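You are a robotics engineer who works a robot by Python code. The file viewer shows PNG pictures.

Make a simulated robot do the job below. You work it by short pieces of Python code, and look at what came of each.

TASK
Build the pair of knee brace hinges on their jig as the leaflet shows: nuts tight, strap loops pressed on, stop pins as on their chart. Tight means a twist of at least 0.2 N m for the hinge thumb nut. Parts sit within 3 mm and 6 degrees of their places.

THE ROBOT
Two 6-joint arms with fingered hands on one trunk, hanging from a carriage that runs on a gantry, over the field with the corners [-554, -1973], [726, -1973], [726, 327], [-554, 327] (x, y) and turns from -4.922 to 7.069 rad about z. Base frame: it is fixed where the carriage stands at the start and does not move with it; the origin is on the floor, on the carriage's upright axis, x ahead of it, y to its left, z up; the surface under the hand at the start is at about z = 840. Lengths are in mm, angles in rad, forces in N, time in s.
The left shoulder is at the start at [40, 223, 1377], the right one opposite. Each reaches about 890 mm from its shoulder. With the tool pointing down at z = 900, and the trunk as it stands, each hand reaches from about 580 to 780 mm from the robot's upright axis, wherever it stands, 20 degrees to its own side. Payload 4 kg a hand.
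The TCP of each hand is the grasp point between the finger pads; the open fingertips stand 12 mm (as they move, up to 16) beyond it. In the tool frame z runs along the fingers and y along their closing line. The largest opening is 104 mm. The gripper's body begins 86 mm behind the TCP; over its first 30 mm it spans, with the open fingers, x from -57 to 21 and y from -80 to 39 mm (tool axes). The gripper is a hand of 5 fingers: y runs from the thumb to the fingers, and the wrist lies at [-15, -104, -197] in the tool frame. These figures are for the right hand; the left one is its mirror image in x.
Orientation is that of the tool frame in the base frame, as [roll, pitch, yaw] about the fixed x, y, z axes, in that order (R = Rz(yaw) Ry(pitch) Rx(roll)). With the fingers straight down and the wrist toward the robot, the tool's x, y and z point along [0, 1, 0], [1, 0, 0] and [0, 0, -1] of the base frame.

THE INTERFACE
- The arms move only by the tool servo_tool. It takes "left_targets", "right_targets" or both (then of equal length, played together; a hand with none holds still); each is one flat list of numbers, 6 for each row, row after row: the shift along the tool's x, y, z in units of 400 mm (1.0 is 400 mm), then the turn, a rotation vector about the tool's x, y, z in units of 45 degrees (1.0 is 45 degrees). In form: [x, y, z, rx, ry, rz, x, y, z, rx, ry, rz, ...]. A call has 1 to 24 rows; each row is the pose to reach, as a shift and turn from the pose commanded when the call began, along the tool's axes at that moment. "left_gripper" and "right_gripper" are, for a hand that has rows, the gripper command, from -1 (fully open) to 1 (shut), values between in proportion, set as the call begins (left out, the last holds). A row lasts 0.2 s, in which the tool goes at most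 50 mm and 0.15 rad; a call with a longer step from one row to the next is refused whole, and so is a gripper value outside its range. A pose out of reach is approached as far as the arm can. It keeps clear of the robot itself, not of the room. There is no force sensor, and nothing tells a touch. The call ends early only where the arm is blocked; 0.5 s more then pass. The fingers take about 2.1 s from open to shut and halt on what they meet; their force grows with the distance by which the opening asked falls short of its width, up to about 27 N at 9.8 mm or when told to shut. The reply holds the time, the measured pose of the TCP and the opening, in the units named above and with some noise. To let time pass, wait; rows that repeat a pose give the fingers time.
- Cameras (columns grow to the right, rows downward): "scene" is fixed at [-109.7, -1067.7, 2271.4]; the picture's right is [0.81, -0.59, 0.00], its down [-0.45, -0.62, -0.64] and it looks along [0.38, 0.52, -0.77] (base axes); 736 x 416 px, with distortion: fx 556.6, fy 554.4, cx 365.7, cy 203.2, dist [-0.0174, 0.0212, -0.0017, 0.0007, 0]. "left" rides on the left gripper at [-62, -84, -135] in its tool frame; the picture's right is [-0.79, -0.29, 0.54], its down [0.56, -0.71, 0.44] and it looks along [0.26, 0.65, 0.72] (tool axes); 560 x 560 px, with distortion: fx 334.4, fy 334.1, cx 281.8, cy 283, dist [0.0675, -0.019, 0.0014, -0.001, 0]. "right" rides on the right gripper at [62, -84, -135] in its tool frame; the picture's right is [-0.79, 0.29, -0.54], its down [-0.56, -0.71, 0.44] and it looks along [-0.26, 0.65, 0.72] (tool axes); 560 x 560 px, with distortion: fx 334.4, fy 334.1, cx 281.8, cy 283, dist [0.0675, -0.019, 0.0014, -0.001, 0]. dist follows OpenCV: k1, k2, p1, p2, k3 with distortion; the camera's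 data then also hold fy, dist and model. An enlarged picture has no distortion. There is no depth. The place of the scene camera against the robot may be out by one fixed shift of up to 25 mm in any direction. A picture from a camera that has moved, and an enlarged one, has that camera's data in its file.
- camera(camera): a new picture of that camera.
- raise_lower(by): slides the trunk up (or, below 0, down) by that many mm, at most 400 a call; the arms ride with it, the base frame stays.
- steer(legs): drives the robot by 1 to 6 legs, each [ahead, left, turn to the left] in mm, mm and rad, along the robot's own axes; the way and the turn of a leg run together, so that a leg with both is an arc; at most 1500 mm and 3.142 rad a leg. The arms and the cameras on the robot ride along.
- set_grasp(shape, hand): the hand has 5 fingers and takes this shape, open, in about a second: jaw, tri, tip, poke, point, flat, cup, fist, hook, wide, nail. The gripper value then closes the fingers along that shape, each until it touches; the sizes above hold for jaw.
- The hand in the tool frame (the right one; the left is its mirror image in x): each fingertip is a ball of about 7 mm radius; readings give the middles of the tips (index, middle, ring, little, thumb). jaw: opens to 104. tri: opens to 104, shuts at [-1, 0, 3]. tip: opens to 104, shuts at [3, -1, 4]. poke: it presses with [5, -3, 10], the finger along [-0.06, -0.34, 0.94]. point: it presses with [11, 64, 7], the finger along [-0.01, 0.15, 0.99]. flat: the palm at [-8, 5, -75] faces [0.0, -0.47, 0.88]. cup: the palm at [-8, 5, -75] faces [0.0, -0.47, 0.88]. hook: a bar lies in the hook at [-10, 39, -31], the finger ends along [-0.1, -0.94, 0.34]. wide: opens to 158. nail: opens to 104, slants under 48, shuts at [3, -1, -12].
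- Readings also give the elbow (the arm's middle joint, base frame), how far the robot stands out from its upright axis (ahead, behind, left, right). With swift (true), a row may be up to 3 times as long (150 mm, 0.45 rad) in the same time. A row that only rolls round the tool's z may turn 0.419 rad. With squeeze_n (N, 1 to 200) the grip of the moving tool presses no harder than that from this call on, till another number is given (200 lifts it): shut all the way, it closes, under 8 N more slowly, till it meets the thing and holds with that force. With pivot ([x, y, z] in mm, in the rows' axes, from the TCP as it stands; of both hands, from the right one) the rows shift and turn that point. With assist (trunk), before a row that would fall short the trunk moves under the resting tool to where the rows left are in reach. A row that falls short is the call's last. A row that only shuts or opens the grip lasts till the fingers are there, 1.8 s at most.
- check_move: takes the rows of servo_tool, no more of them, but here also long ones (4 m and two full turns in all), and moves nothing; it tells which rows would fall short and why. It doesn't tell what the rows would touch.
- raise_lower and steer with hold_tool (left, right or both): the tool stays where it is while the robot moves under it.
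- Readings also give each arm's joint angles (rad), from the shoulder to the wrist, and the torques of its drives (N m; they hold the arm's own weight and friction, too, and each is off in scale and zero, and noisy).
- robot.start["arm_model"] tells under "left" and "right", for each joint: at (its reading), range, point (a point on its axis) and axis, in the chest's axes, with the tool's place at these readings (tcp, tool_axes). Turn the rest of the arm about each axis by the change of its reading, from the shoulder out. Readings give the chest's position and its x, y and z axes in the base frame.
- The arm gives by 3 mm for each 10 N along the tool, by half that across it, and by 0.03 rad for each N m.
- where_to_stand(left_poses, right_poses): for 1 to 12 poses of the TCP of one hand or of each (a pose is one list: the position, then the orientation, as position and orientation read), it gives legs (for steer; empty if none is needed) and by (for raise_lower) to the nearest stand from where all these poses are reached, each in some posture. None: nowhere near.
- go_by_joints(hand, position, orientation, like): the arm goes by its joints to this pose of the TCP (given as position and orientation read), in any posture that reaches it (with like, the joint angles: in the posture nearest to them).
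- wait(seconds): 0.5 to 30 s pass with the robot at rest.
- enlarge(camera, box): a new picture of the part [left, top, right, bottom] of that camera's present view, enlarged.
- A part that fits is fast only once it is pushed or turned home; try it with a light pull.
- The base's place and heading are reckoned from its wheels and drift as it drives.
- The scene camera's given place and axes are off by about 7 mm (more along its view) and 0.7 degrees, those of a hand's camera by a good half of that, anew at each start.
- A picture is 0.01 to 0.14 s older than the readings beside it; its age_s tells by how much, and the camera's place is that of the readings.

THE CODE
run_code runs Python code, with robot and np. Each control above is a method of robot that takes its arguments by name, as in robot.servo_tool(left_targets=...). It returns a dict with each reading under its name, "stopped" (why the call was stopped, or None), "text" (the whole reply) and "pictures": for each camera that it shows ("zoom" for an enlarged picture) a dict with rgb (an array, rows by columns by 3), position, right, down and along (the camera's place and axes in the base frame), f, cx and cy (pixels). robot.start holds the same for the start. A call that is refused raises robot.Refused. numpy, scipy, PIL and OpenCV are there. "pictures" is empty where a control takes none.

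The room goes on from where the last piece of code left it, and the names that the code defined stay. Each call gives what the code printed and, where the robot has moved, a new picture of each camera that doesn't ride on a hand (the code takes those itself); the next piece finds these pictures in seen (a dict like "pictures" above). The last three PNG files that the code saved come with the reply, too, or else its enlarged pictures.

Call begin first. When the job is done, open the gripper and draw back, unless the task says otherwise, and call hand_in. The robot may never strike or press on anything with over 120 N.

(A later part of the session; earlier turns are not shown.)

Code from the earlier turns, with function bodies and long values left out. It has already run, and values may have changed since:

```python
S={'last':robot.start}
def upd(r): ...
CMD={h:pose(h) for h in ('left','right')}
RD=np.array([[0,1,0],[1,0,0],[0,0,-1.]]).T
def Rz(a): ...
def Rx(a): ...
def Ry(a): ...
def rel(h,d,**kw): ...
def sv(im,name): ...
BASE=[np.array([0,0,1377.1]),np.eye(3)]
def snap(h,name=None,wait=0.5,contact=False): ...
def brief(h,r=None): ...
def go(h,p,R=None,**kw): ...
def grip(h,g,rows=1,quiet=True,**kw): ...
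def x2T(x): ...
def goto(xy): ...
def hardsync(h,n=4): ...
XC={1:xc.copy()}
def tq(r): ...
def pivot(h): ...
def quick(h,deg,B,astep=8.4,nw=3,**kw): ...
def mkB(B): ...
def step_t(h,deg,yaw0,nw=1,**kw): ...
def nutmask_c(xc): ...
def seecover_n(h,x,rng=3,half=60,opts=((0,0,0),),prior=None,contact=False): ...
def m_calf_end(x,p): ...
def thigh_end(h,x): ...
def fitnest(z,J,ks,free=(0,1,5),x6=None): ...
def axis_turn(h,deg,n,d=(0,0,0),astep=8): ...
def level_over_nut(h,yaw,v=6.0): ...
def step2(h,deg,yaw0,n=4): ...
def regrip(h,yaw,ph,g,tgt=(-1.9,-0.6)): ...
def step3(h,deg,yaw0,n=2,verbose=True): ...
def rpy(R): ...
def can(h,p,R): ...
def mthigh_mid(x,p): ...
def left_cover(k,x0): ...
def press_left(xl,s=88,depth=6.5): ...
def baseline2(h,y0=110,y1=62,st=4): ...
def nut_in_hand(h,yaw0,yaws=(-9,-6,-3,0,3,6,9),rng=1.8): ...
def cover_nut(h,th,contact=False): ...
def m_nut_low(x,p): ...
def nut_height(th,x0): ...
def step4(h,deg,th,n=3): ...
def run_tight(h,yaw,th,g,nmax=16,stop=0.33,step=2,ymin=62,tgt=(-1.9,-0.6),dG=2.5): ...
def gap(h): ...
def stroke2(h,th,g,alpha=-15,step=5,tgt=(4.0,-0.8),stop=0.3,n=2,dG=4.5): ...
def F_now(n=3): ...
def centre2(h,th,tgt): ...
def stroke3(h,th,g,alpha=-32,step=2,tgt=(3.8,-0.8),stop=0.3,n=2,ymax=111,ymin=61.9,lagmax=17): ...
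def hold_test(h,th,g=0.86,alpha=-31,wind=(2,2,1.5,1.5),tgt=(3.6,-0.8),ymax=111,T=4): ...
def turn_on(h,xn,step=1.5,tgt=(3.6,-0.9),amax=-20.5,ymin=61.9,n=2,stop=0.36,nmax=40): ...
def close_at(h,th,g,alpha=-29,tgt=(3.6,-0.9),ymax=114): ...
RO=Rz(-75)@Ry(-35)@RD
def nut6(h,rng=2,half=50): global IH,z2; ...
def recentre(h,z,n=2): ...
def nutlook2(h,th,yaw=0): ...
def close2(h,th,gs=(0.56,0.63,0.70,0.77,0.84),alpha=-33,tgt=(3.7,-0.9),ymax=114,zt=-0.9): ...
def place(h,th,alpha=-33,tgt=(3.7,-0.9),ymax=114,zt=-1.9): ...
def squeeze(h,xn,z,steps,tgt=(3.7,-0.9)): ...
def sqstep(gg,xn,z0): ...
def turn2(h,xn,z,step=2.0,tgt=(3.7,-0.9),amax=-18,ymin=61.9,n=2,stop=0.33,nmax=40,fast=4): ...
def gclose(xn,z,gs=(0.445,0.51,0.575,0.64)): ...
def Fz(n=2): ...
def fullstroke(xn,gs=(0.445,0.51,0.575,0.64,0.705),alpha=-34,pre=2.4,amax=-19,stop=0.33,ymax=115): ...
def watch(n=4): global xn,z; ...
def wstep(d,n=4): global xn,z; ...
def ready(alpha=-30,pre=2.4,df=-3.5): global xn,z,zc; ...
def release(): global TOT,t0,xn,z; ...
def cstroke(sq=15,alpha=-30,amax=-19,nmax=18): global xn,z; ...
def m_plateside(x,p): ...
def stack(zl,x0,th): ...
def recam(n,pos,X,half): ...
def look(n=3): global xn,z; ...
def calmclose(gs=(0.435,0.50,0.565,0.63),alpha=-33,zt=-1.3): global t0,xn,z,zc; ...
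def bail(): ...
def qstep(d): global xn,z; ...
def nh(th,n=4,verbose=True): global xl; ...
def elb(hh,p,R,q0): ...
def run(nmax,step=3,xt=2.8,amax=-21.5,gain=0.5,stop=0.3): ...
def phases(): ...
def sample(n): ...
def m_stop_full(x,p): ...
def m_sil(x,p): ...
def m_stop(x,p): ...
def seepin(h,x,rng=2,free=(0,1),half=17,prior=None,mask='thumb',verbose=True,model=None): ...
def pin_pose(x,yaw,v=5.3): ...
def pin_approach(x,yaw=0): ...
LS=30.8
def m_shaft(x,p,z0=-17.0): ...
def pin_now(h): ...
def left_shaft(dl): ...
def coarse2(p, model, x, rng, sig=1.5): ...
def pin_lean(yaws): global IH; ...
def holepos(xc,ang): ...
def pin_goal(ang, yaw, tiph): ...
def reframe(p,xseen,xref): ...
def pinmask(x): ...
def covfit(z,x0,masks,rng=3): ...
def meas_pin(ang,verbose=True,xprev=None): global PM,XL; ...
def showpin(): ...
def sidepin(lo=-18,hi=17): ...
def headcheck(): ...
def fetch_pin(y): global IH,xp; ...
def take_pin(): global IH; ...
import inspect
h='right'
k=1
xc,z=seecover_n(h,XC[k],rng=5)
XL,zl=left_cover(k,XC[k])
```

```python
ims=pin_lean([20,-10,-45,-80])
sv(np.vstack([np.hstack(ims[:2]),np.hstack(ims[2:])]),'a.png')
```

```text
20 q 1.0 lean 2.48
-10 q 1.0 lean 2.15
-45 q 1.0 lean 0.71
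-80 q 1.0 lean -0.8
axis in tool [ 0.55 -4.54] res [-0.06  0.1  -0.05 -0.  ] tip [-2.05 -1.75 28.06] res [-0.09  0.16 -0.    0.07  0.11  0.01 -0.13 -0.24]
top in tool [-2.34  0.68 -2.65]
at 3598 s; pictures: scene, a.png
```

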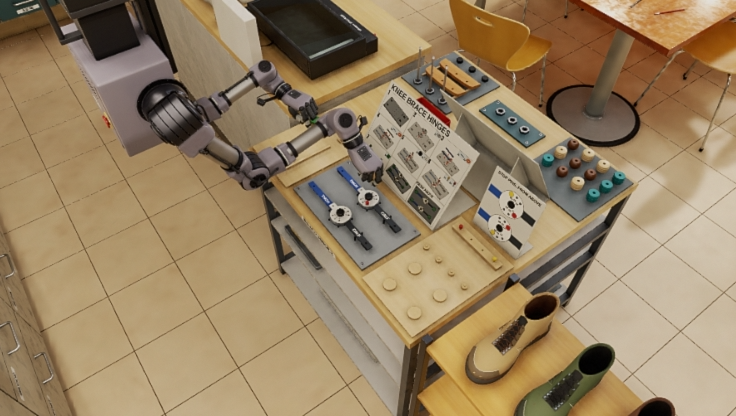

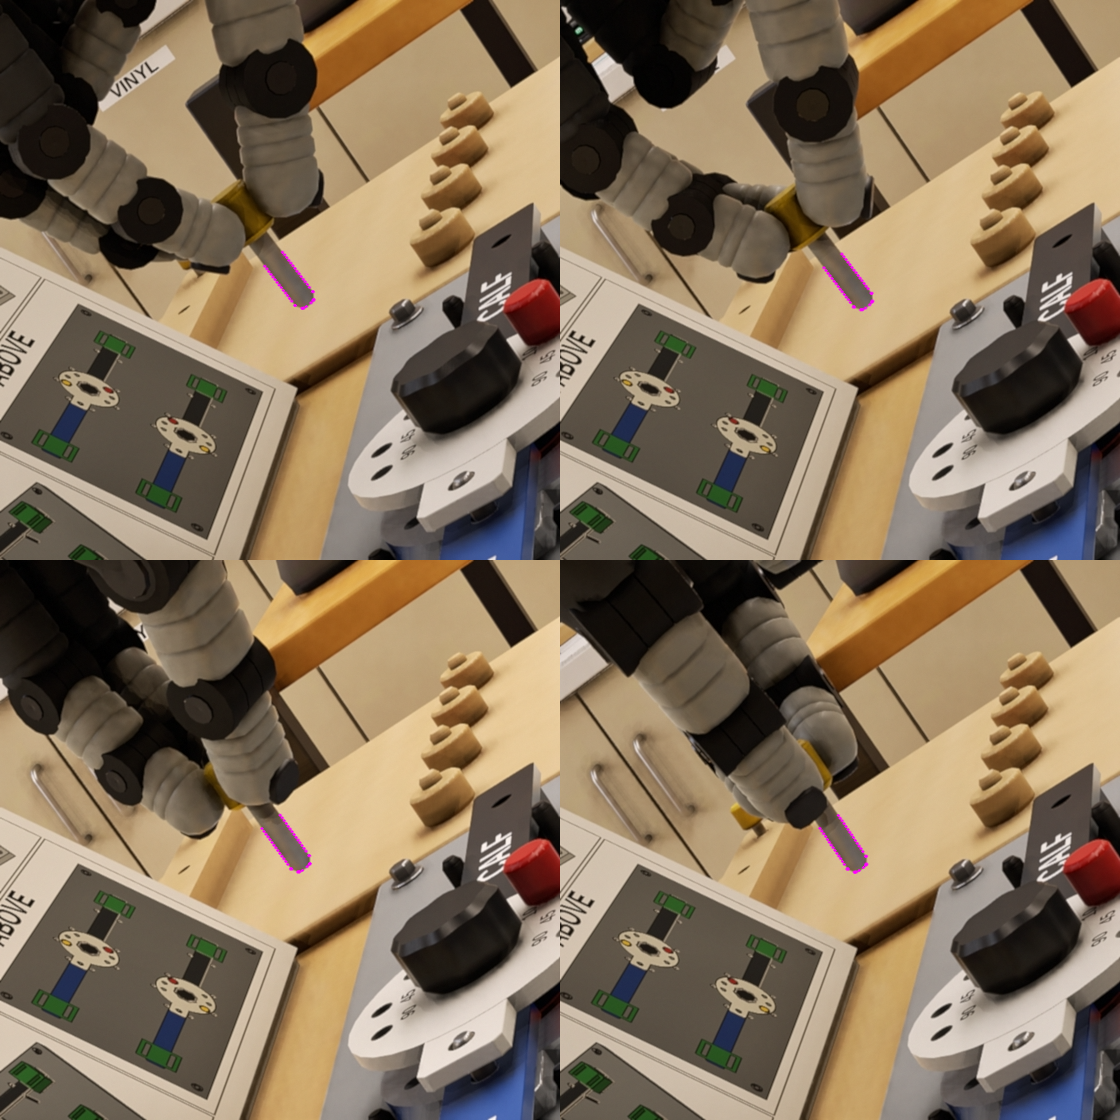

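```python
ANG=-65;PSI=-45
p,R=pin_goal(ANG,PSI,25); go(h,p,R,quiet=True,step=10)
xc,z=seecover_n(h,XC[k],rng=3); XC[k]=np.r_[xc[:3],0,0,xc[5]]
p,R=pin_goal(ANG,PSI,4); go(h,p,R,quiet=True,step=5); upd(robot.wait(seconds=0.5))
d=meas_pin(ANG); showpin()
```

```text
cover [ 555.44 -122.89  872.82   -0.12    0.32   88.33] q 0.97
left: tip-hole [ 1.13 -0.08  3.27] lean [ 0.1 -0.4] q 1.0 | right prior tip-hole [1.01 0.36 4.07] qcov 0.98 0.86
at 3602 s; pictures: scene, a.png
```

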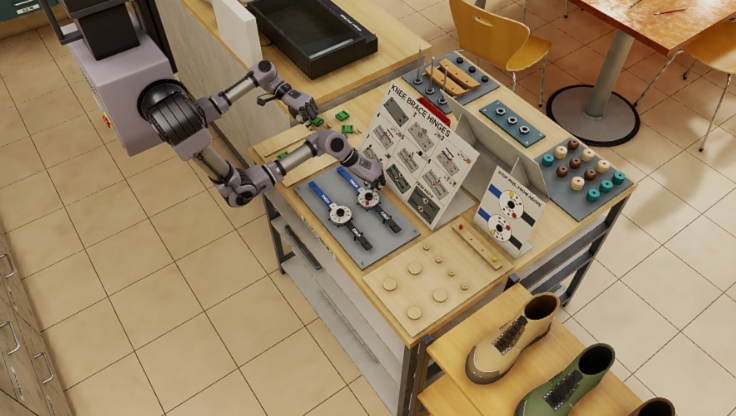

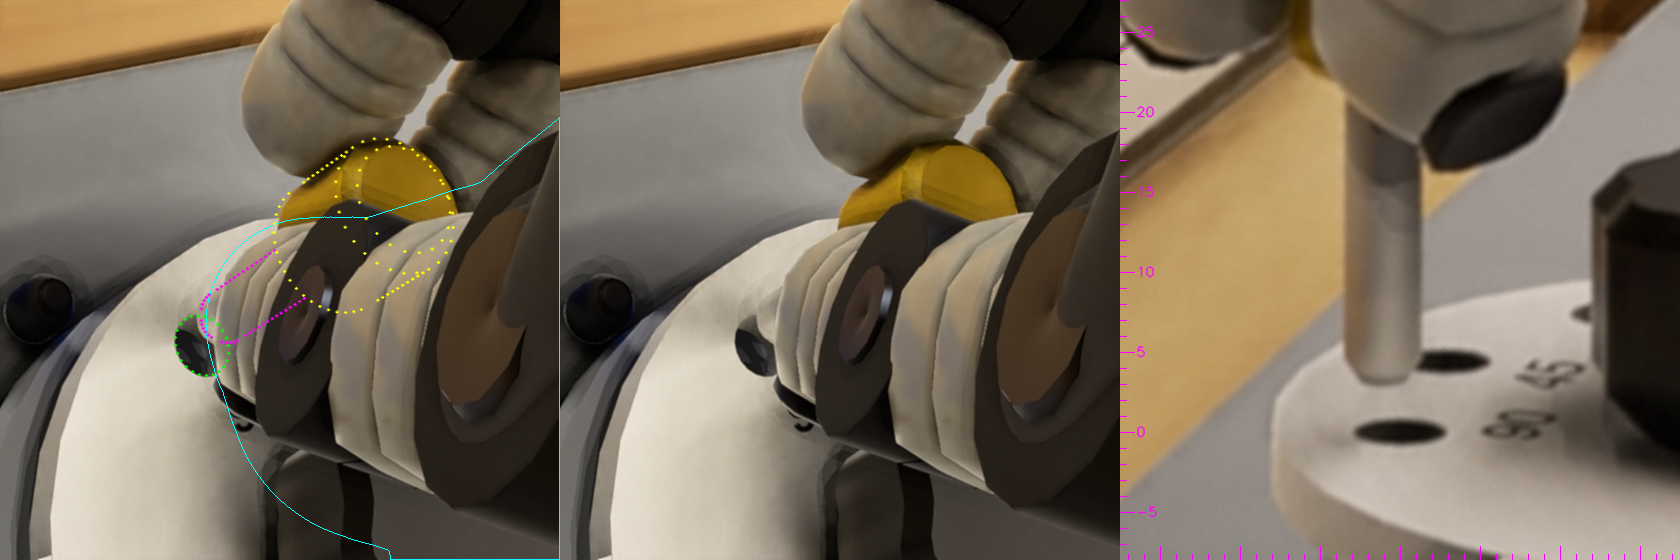

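```python
def pin_err(ang,verbose=True):
    d=meas_pin(ang,verbose); c,R=x2T(PM['x0']); tr=c-R[:,2]*LS-PM['H']
    v=PM['H']-PM['b']['position']; s=v[0]/v[1]
    return np.array([d[0]+s*(tr[1]-d[1]),tr[1]]),d,tr
def pin_center(ang,n=4):
    for i in range(n):
        e,d,tr=pin_err(ang); print('e',e.round(2))
        if np.hypot(*e)<0.4: break
        rel(h,[-e[0],-e[1],0],quiet=True); upd(robot.wait(seconds=0.5))
    return e,d,tr
rel(h,[-1.0,-0.3,-1.5],quiet=True); upd(robot.wait(seconds=0.5))
e,d,tr=pin_center(ANG); showpin()
```

```text
left: tip-hole [-0.29 -0.17  2.33] lean [ 0.  -0.3] q 0.95 | right prior tip-hole [-0.37  0.08  3.02] qcov 0.98 0.87
e [-0.37  0.08]
at 3603 s; pictures: scene, a.png
```

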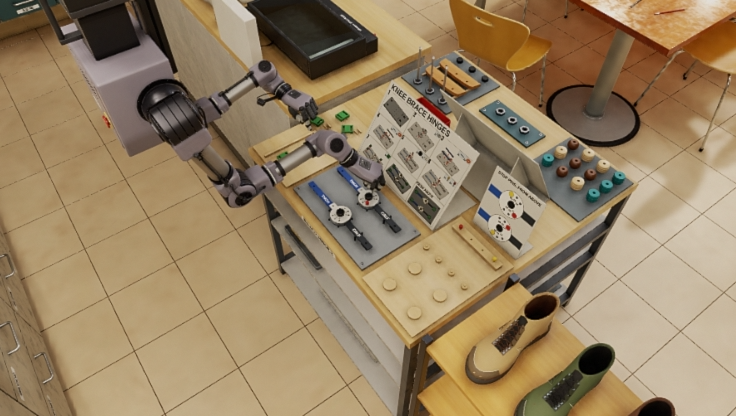

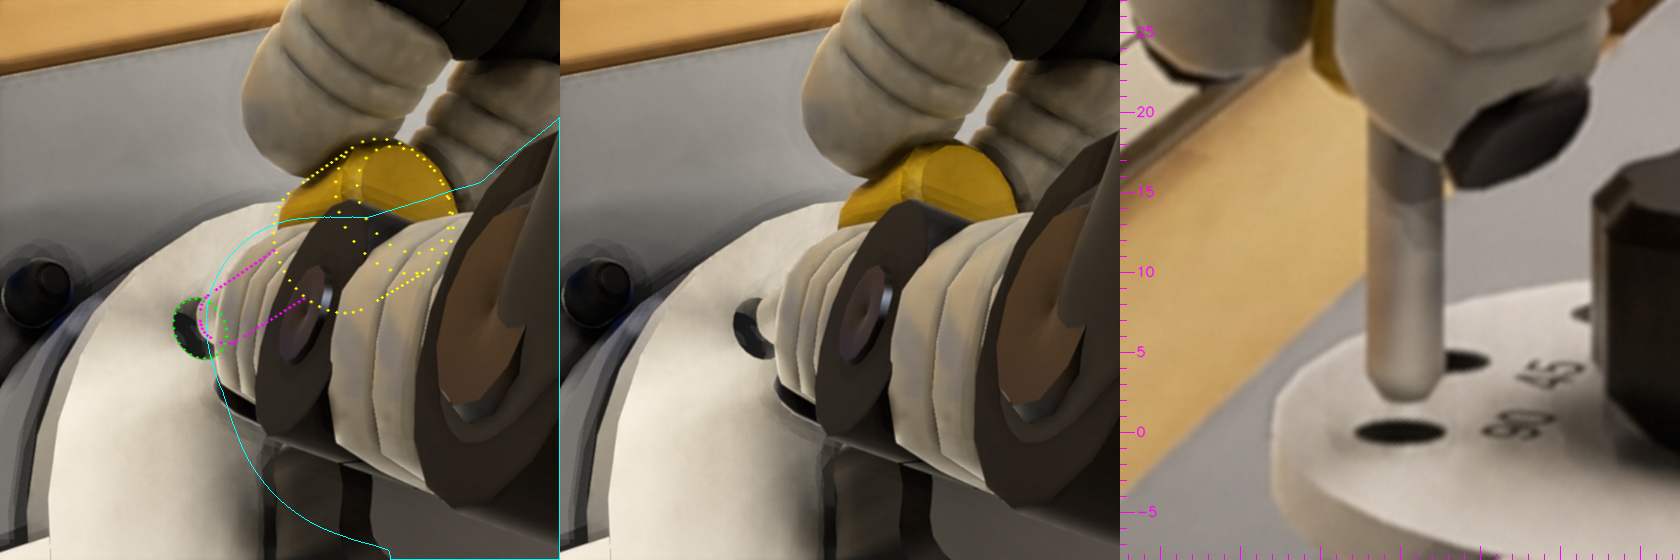

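```python
rel(h,[0.25,0,0],quiet=True)
ims=[]
for dz in (-3.5,-3,-3):
    rel(h,[0,0,dz],step=1.2,quiet=True); upd(robot.wait(seconds=0.5)); brief(h); ims.append(sidepin(-5,30))
sv(np.hstack(ims),'a.png')
```

```text
right t 3604.7 cmd [ 579.8 -111.   899.9] fk-cmd [ 0.7  1.1 -0.5] [ 0.  -0.  -0.1] w 4.9  
right t 3605.9 cmd [ 579.8 -111.   896.9] fk-cmd [1.2 0.3 0.1] [ 0.  -0.  -0.2] w 4.9  
right t 3607.2 cmd [ 579.8 -111.   893.9] fk-cmd [1.5 0.6 0.5] [ 0.  -0.2 -0.2] w 4.9
at 3607 s; pictures: scene, a.png
```

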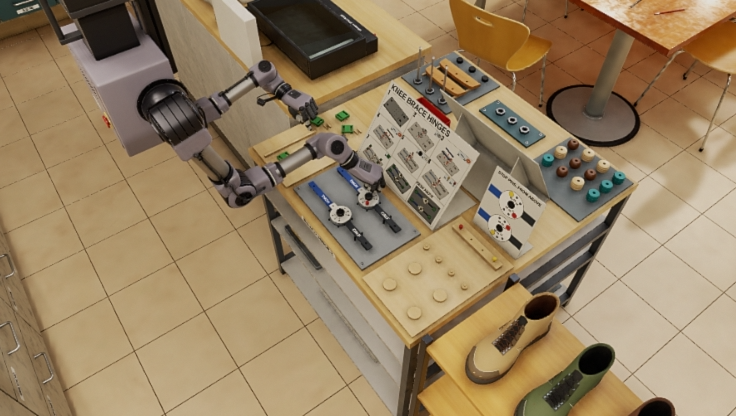

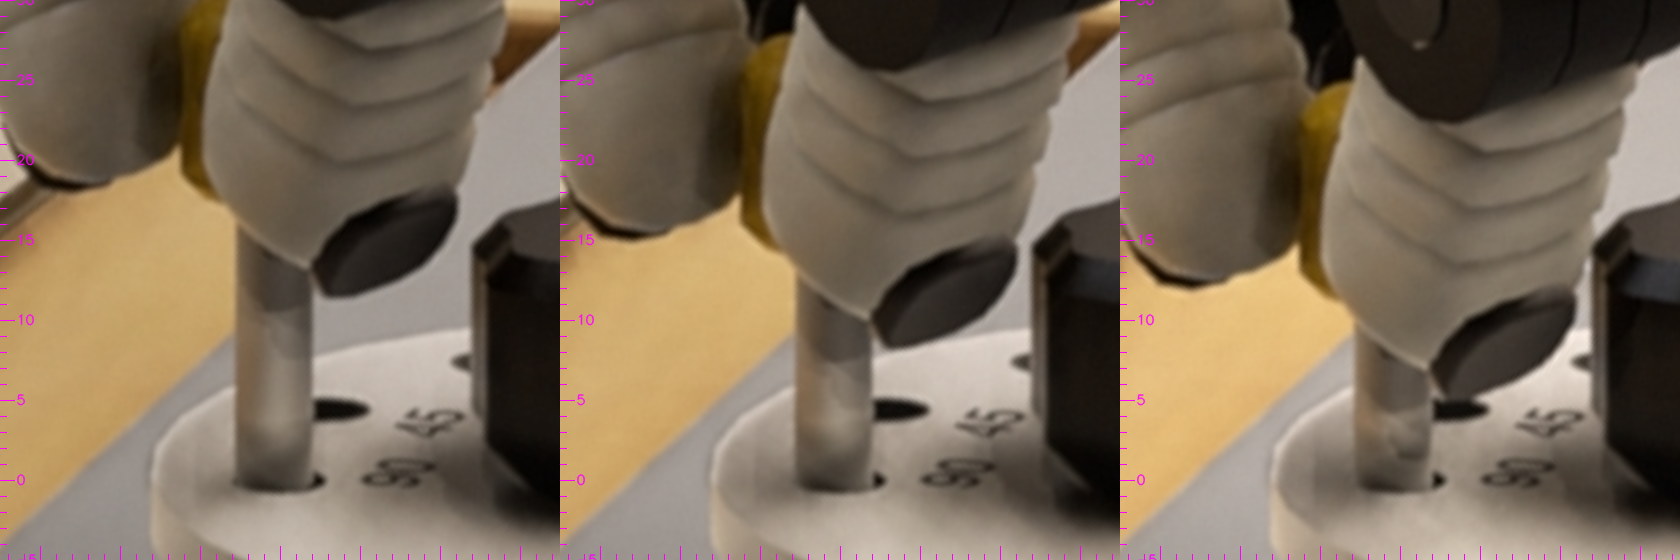

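```python
grip(h,0.62,squeeze_n=200); a=sidepin(-8,27); brief(h)
rel(h,[0,0,25],step=4,quiet=True); upd(robot.wait(seconds=0.5)); b=sidepin(-18,17)
rel(h,[0,0,15],step=6,quiet=True); xc,z=seecover_n(h,XC[k],rng=3)
sv(np.hstack([a,b,z['rgb']]),'a.png')
```

```text
right t 3609.2 cmd [ 579.8 -111.   893.9] fk-cmd [1.1 0.5 0.3] [ 0.  -0.1 -0.2] w 19.4  
cover [ 554.77 -123.22  872.83    0.01    0.3    88.39] q 0.82
at 3612 s; pictures: scene, a.png
```

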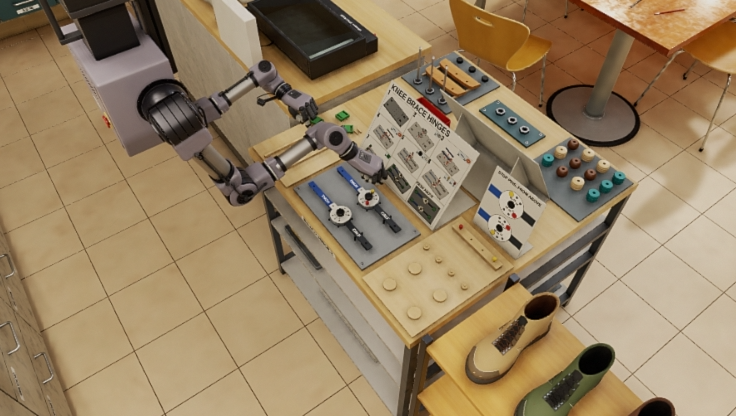

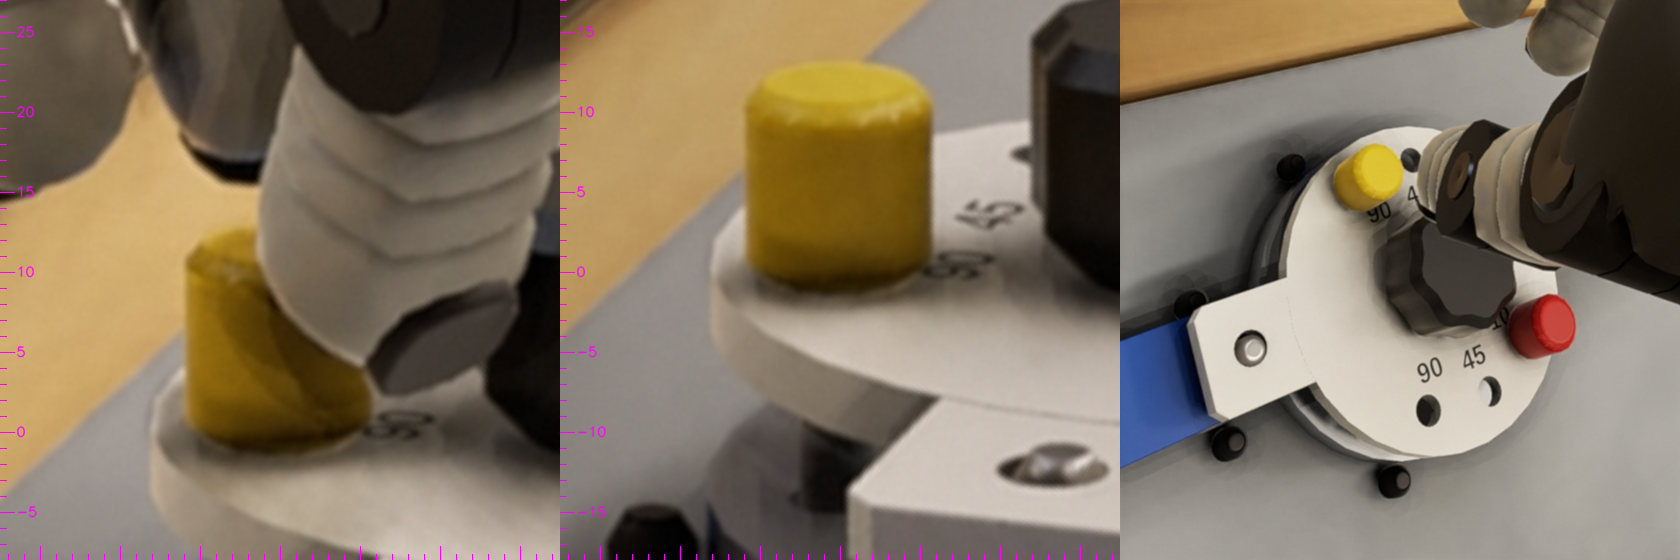

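```python
rel(h,[0,0,max(0,950-CMD[h][0][2])],step=15,quiet=True)
go('left',BASE[0]*[1,1,0]+[455,140,985],RO,quiet=True)
go(h,BASE[0]*[1,1,0]+[530,-320,950],Rz(0)@RD@Rx(-2),quiet=True); grip(h,0.58,squeeze_n=200)
goto([BASE[0][0],-110]); goto([135,-110]); hardsync(h,3)
p,R=pin_pose(np.r_[719.4,-387.3,880,0,0,0],0); go(h,p+[0,-25,45],R,quiet=True)
z=snap(h); sv(z['rgb'],'a.png')
```

```text
base [  46.1 -107.1 1377.1] 0.03
base [ 134.8 -109.5 1377.1] 0.03
at 3625 s; pictures: scene, a.png
```

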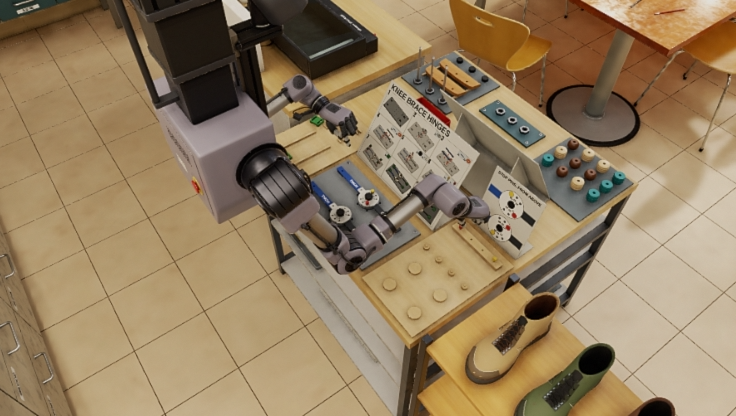

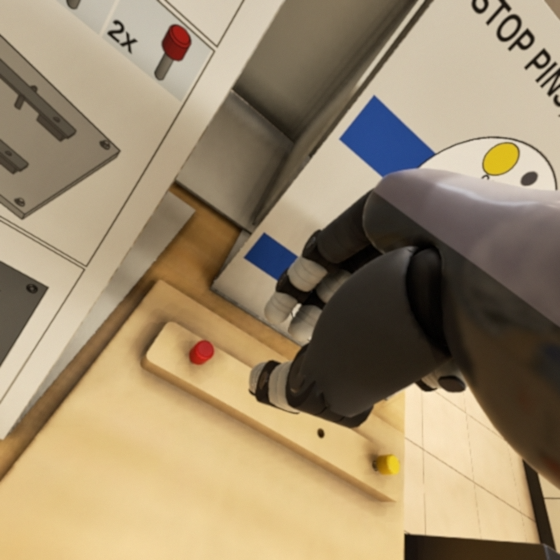

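```python
xp=pin_approach(np.r_[719.4,-387.3,880,0,0,0])
```

```text
fit [ 719.5  -387.21  880.      0.      0.      0.  ] n 58 good 0.81 med 0.044
fit [ 719.68 -387.34  880.01    0.      0.      0.  ] n 55 good 0.91 med 0.055
fit [ 719.54 -387.4   880.01    0.      0.      0.  ] n 78 good 0.91 med 0.056
[[ 19.5   8.6  -5.7]
 [ 19.5  -8.   -5.3]
 [-18.4   2.3  -5.4]] inh [-1.5 -1.1 -1.9]
at 3629 s; pictures: scene, a.png
```

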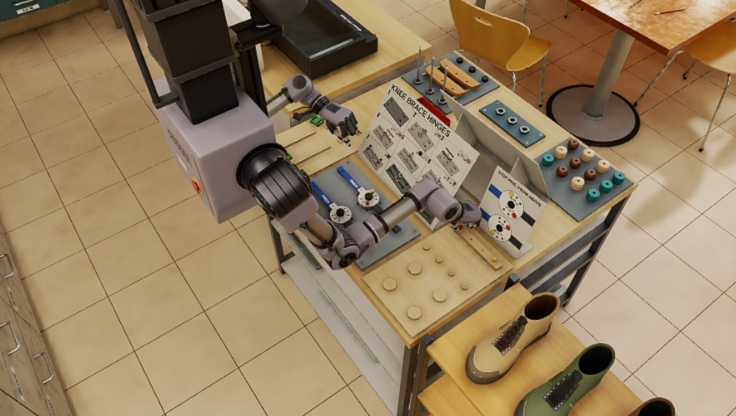

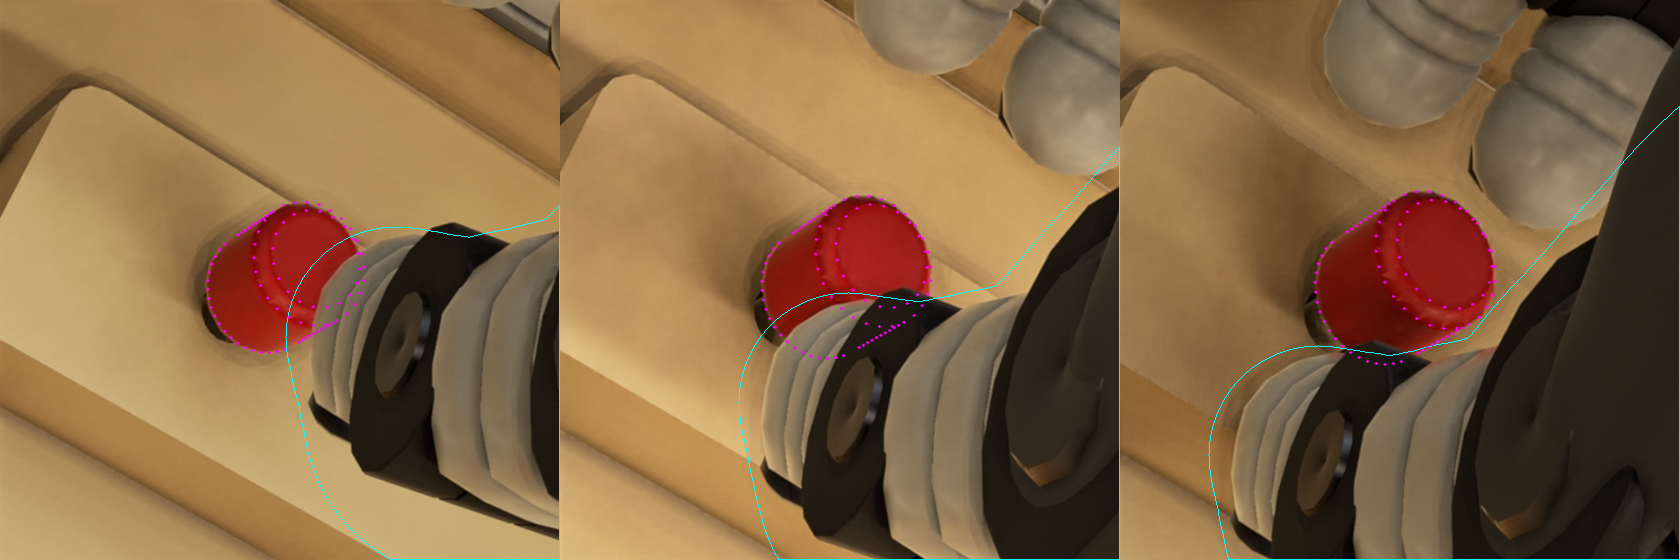

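```python
take_pin(); print(gap(h))
```

```text
grip 1.0 w 3.1 [[6.6, 10.0, 4.7], [-10.5, 9.0, 3.9], [-26.3, -7.0, -62.0], [-41.4, -9.3, -67.1], [0.5, -10.4, 2.9]]
[[5.5, 7.4, 3.6], [-10.5, 9.0, 3.9], [-27.7, -4.8, -63.3], [-43.5, -8.5, -69.2], [0.5, -10.4, 2.9]]
18.6
at 3636 s; pictures: scene, b.png
```

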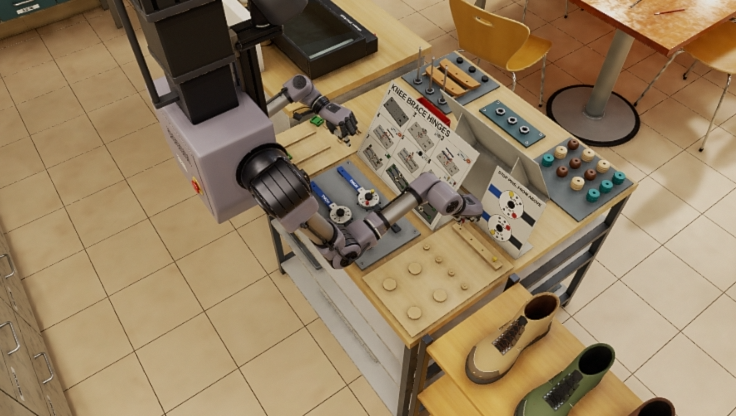

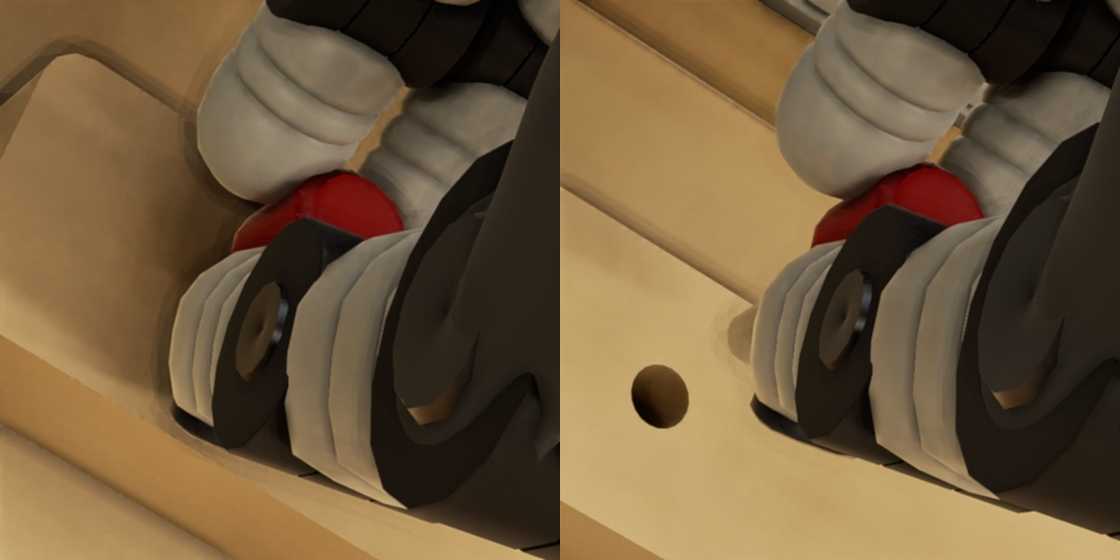

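```python
k=0
rel(h,[0,0,35],quiet=True)
go(h,BASE[0]*[1,1,0]+[530,-340,943],quiet=True)
goto([-67,BASE[0][1]]); goto([-67,200]); hardsync(h,3)
print(BASE[0],CMD[h][0],gap(h), RO@[-62,-84,-135])
go('left',BASE[0]*[1,1,0]+[550,-10,945],RO,quiet=True); hardsync('left',2)
xc,z=seecover_n(h,XC[k],rng=5); XC[k]=np.r_[xc[:3],0,0,xc[5]]
XL,zl=left_cover(k,XC[k]); print(XL,S['q'],zl['position'])
sv(np.hstack([z['ov'],zl['ov']]),'a.png')
```

```text
base [ -65.  -109.7 1377.1] 0.17
base [ -66.3  199.5 1377.1] 0.08
[ -66.3  199.5 1377.1] [ 465.271 -139.296  942.375] 18.9 [-97.738 125.212  62.405]
cover [ 444.66 -123.75  872.95    0.08    0.1    90.32] q 0.99
fit [ 444.76 -122.39  872.      0.01    0.25   90.19] n 177 good 0.98 med 0.048
[ 444.764 -122.391  871.995    0.014    0.25    90.186] 0.9830508474576272 [ 386.149  308.036 1008.633]
at 3647 s; pictures: scene, a.png
```

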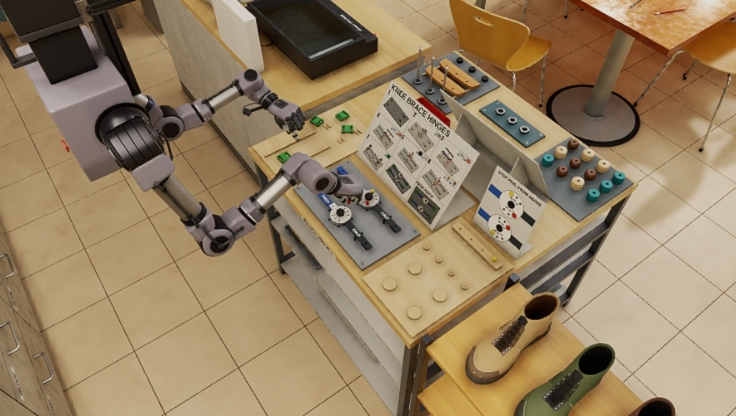

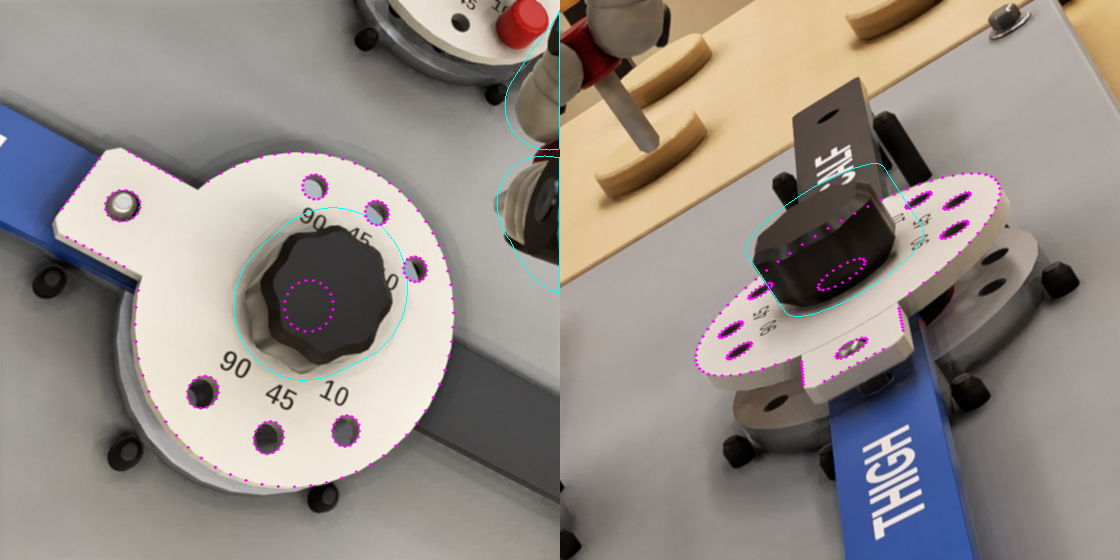

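```python
for yw in (-75,-90,-105):
  for x in (550,590,630,660):
    R=Rz(yw)@Ry(-35)@RD; p=BASE[0]*[1,1,0]+[x,0,945]
    cam=p+R@[-62,-84,-135]; al=R@[0.26,0.65,0.72]; d=np.array([463,-142,873])-cam
    print(yw,x,can('left',p,R),cam.round(),round(np.degrees(np.arccos(al@d/np.linalg.norm(d)/np.linalg.norm(al)))))
```

```text
-75 550 every row is in reach [ 386.  325. 1007.] 21
-75 590 every row is in reach [ 426.  325. 1007.] 25
-75 630 every row is in reach [ 466.  325. 1007.] 30
-75 660 left hand would fall short: row 3 (row 3: the arm is stretched; short by 5.0 mm and 0.0 rad; the last pose is in reach with the trunk moved by -150.0 mm; with assist the robot looks for a place from which the rows are in reach) [ 496.  325. 1007.] 34
-90 550 every row is in reach [ 422.  346. 1007.] 11
-90 590 every row is in reach [ 462.  346. 1007.] 15
-90 630 left hand would fall short: row 3 (row 3: the arm is stretched; short by 17.0 mm and 0.052 rad; the last pose is in reach with the trunk moved by -100.0 mm; with assist the robot looks for a place from which the rows are in reach) [ 502.  346. 1007.] 20
-90 660 left hand would fall short: row 3 (row 3: the arm is stretched; short by 39.0 mm and 0.087 rad; the last pose is in reach with the trunk moved by -150.0 mm; with assist the robot looks for a place from which the rows are in reach) [ 532.  346. 1007.] 23
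-105 550 every row is in reach [ 462.  357. 1007.] 3
-105 590 left hand would fall short: row 4, 5 (row 4: the arm is stretched; short by 3.0 mm and 0.035 rad; the last pose is in reach with the trunk moved by -100.0 mm; with assist the robot looks for a place from which the rows are in reach) [ 502.  357. 1007.] 5
-105 630 left hand would fall short: row 3, 4, 5 (row 3: the arm is stretched; short by 3.0 mm and 0.017 rad; the last pose is in reach with the trunk moved by -250.0 mm; with assist the robot looks for a place from which the rows are in reach) [ 542.  357. 1007.] 9
-105 660 left hand would fall short: row 3, 4, 5 (row 3: the arm is stretched; short by 12.0 mm and 0.052 rad; no clear posture reaches the last pose from here; with assist the robot looks for a place from which the rows are in reach) [ 572.  357. 1007.] 13
at 3647 s; pictures: scene
```

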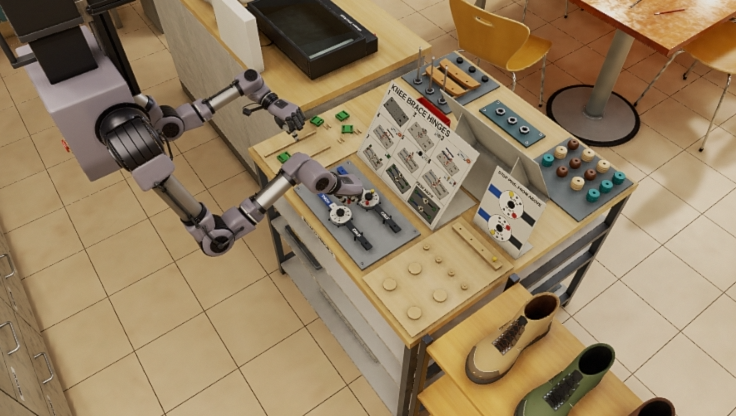

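```python
go('left',BASE[0]*[1,1,0]+[590,-10,945],Rz(-90)@Ry(-35)@RD,quiet=True); hardsync('left',2)
XL,zl=left_cover(k,XC[k]); print(XL,S['q'],zl['position'])
ims=pin_lean([0,-40,-80,-115])
sv(np.vstack([np.hstack(ims[:2]),np.hstack(ims[2:])]),'a.png'); sv(zl['ov'],'b.png')
```

```text
fit [ 445.   -122.61  872.47    0.01    0.22   90.16] n 175 good 0.98 med 0.053
[ 445.    -122.606  872.468    0.012    0.223   90.165] 0.9828571428571429 [ 463.233  329.289 1007.382]
0 q 1.0 lean 1.99
-40 q 1.0 lean 0.42
-80 q 1.0 lean -1.69
-115 q 1.0 lean -2.43
axis in tool [ 2.   -4.06] res [ 0.02  0.08 -0.16  0.12] tip [-1.82 -1.38 29.08] res [ 0.18  0.3  -0.41 -0.12  0.33  0.21 -0.13 -0.39]
top in tool [-2.89  0.79 -1.63]
at 3655 s; pictures: scene, a.png, b.png
```

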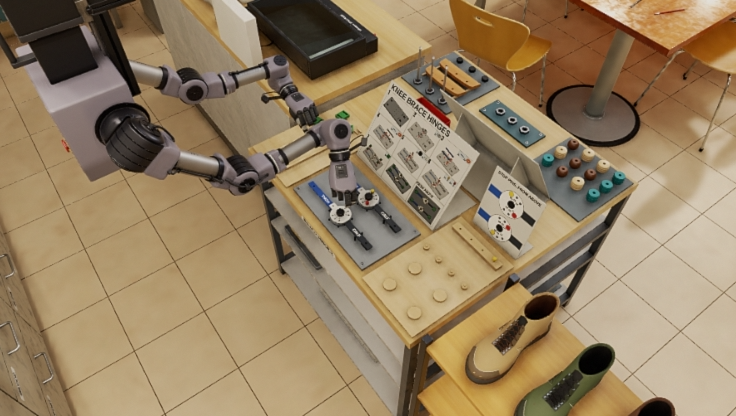

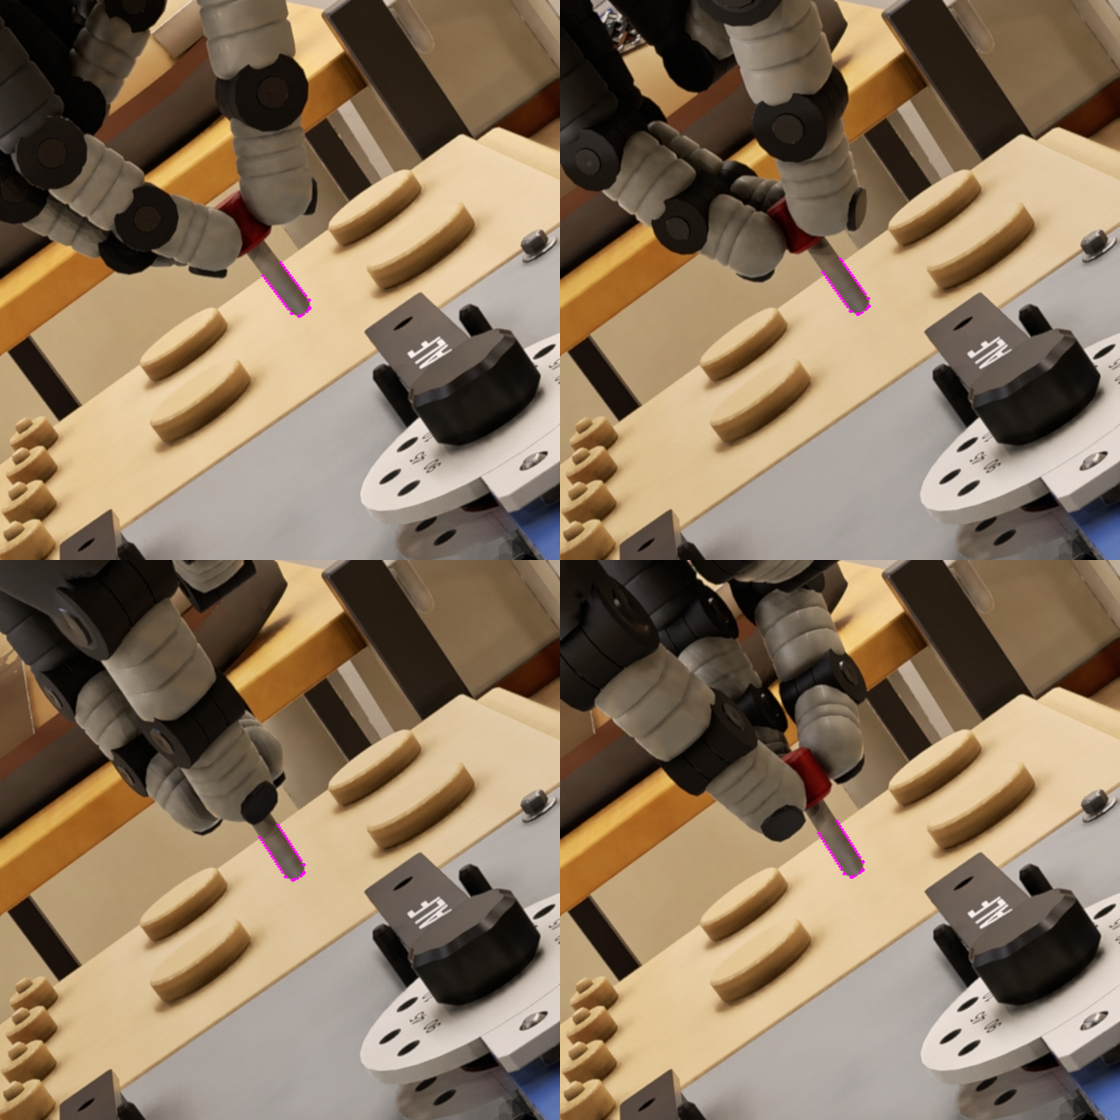

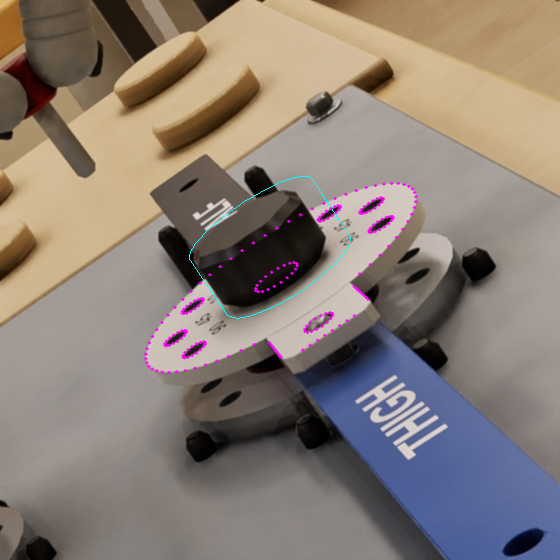

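```python
ANG=-135;PSI=-115
print(holepos(XC[k],ANG)-XC[k][:3])
p,R=pin_goal(ANG,PSI,25); go(h,p,R,quiet=True,step=10)
xc,z=seecover_n(h,XC[k],rng=3); XC[k]=np.r_[xc[:3],0,0,xc[5]]
p,R=pin_goal(ANG,PSI,3); go(h,p,R,quiet=True,step=5); upd(robot.wait(seconds=0.5))
e,d,tr=pin_center(ANG); showpin()
```

```text
[ 18.415 -18.213   0.   ]
cover [ 445.35 -123.96  872.15   -0.45    0.35   90.27] q 0.98
left: tip-hole [-0.16 -0.07  2.23] lean [0.5 0.1] q 0.95 | right prior tip-hole [-0.22 -0.2   2.37] qcov 0.95 0.98
e [-0.16 -0.2 ]
at 3658 s; pictures: scene, a.png
```

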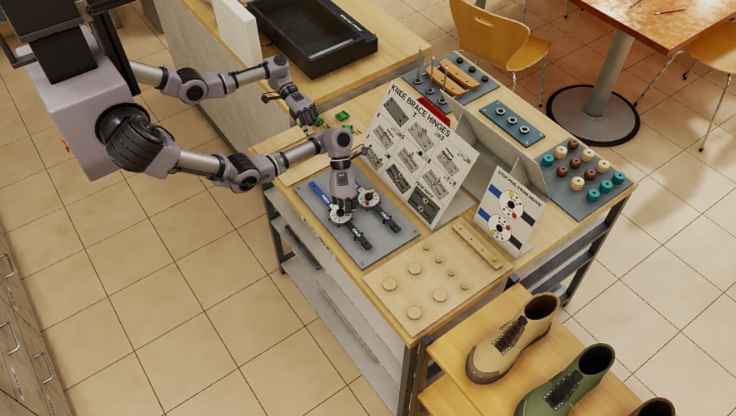

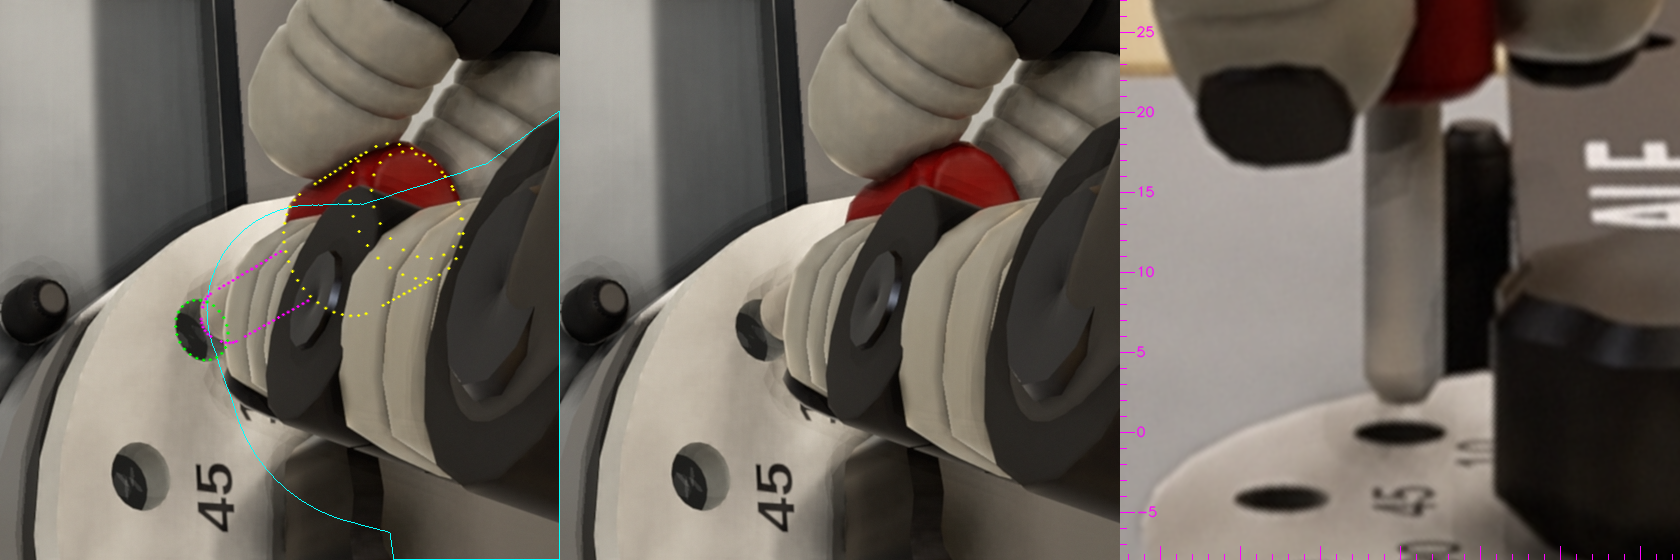

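```python
ims=[]
for dz in (-3.5,-3,-2.5):
    rel(h,[0,0,dz],step=1.2,quiet=True); upd(robot.wait(seconds=0.5)); brief(h); ims.append(sidepin(-5,30))
sv(np.hstack(ims),'a.png')
```

```text
right t 3659.5 cmd [ 466.6 -142.8  900.7] fk-cmd [-0.6  0.6  0.8] [ 0.2 -0.1 -0. ] w 3.7  
right t 3661.0 cmd [ 466.6 -142.8  897.7] fk-cmd [-0.5 -0.5  0.6] [ 0.1 -0.1  0.1] w 3.7  
right t 3662.2 cmd [ 466.6 -142.8  895.2] fk-cmd [-0.7 -0.5  1. ] [ 0.1 -0.2 -0. ] w 3.7
at 3662 s; pictures: scene, a.png
```

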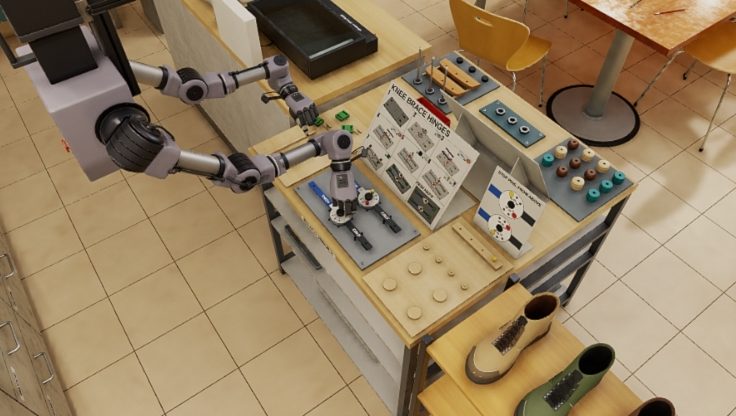

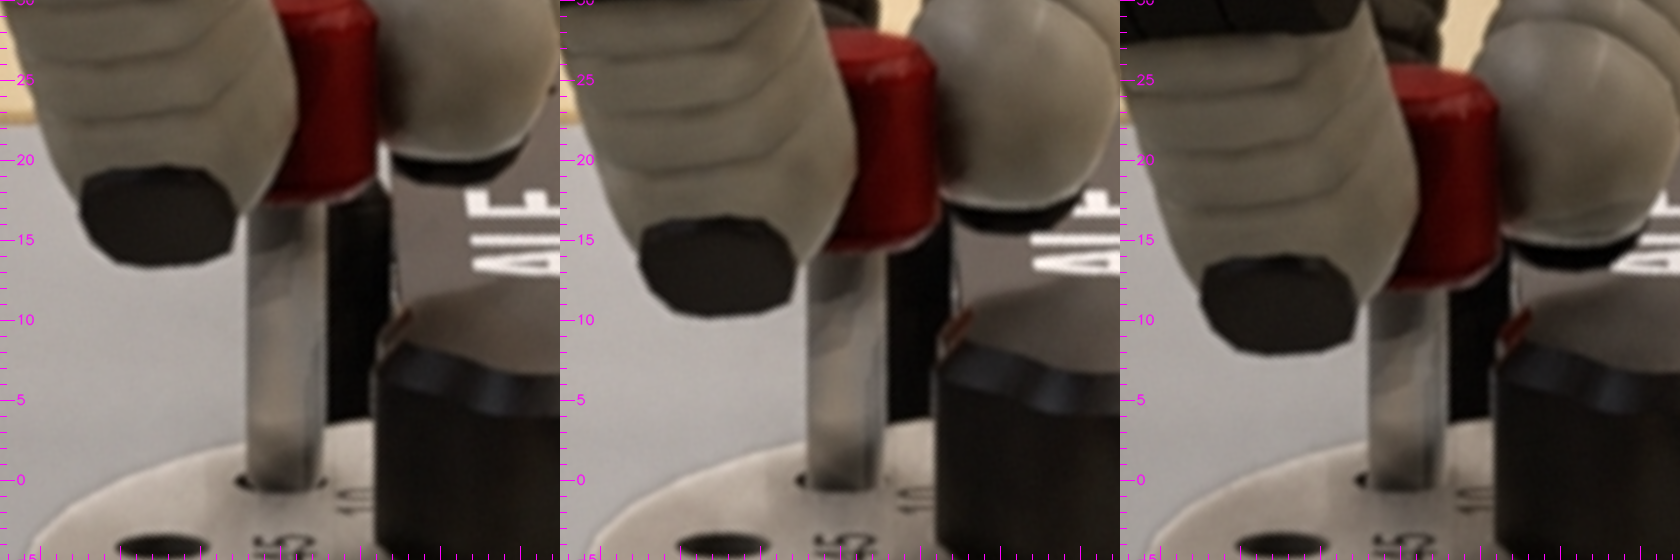

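```python
rel(h,[0.2,0,-1],step=1.2,quiet=True)
grip(h,0.62,squeeze_n=200); a=sidepin(-8,27); brief(h)
rel(h,[0,0,25],step=4,quiet=True); upd(robot.wait(seconds=0.5)); b=sidepin(-18,17)
rel(h,[0,0,15],step=6,quiet=True); xc,z=seecover_n(h,XC[k],rng=3)
sv(np.hstack([a,b,z['rgb']]),'a.png')
```

```text
right t 3664.9 cmd [ 466.8 -142.8  894.2] fk-cmd [-1.7 -0.6  0.3] [ 0.  -0.  -0.1] w 18.5  
cover [ 445.52 -123.9   872.96   -0.32    0.44   90.26] q 0.87
at 3668 s; pictures: scene, a.png
```

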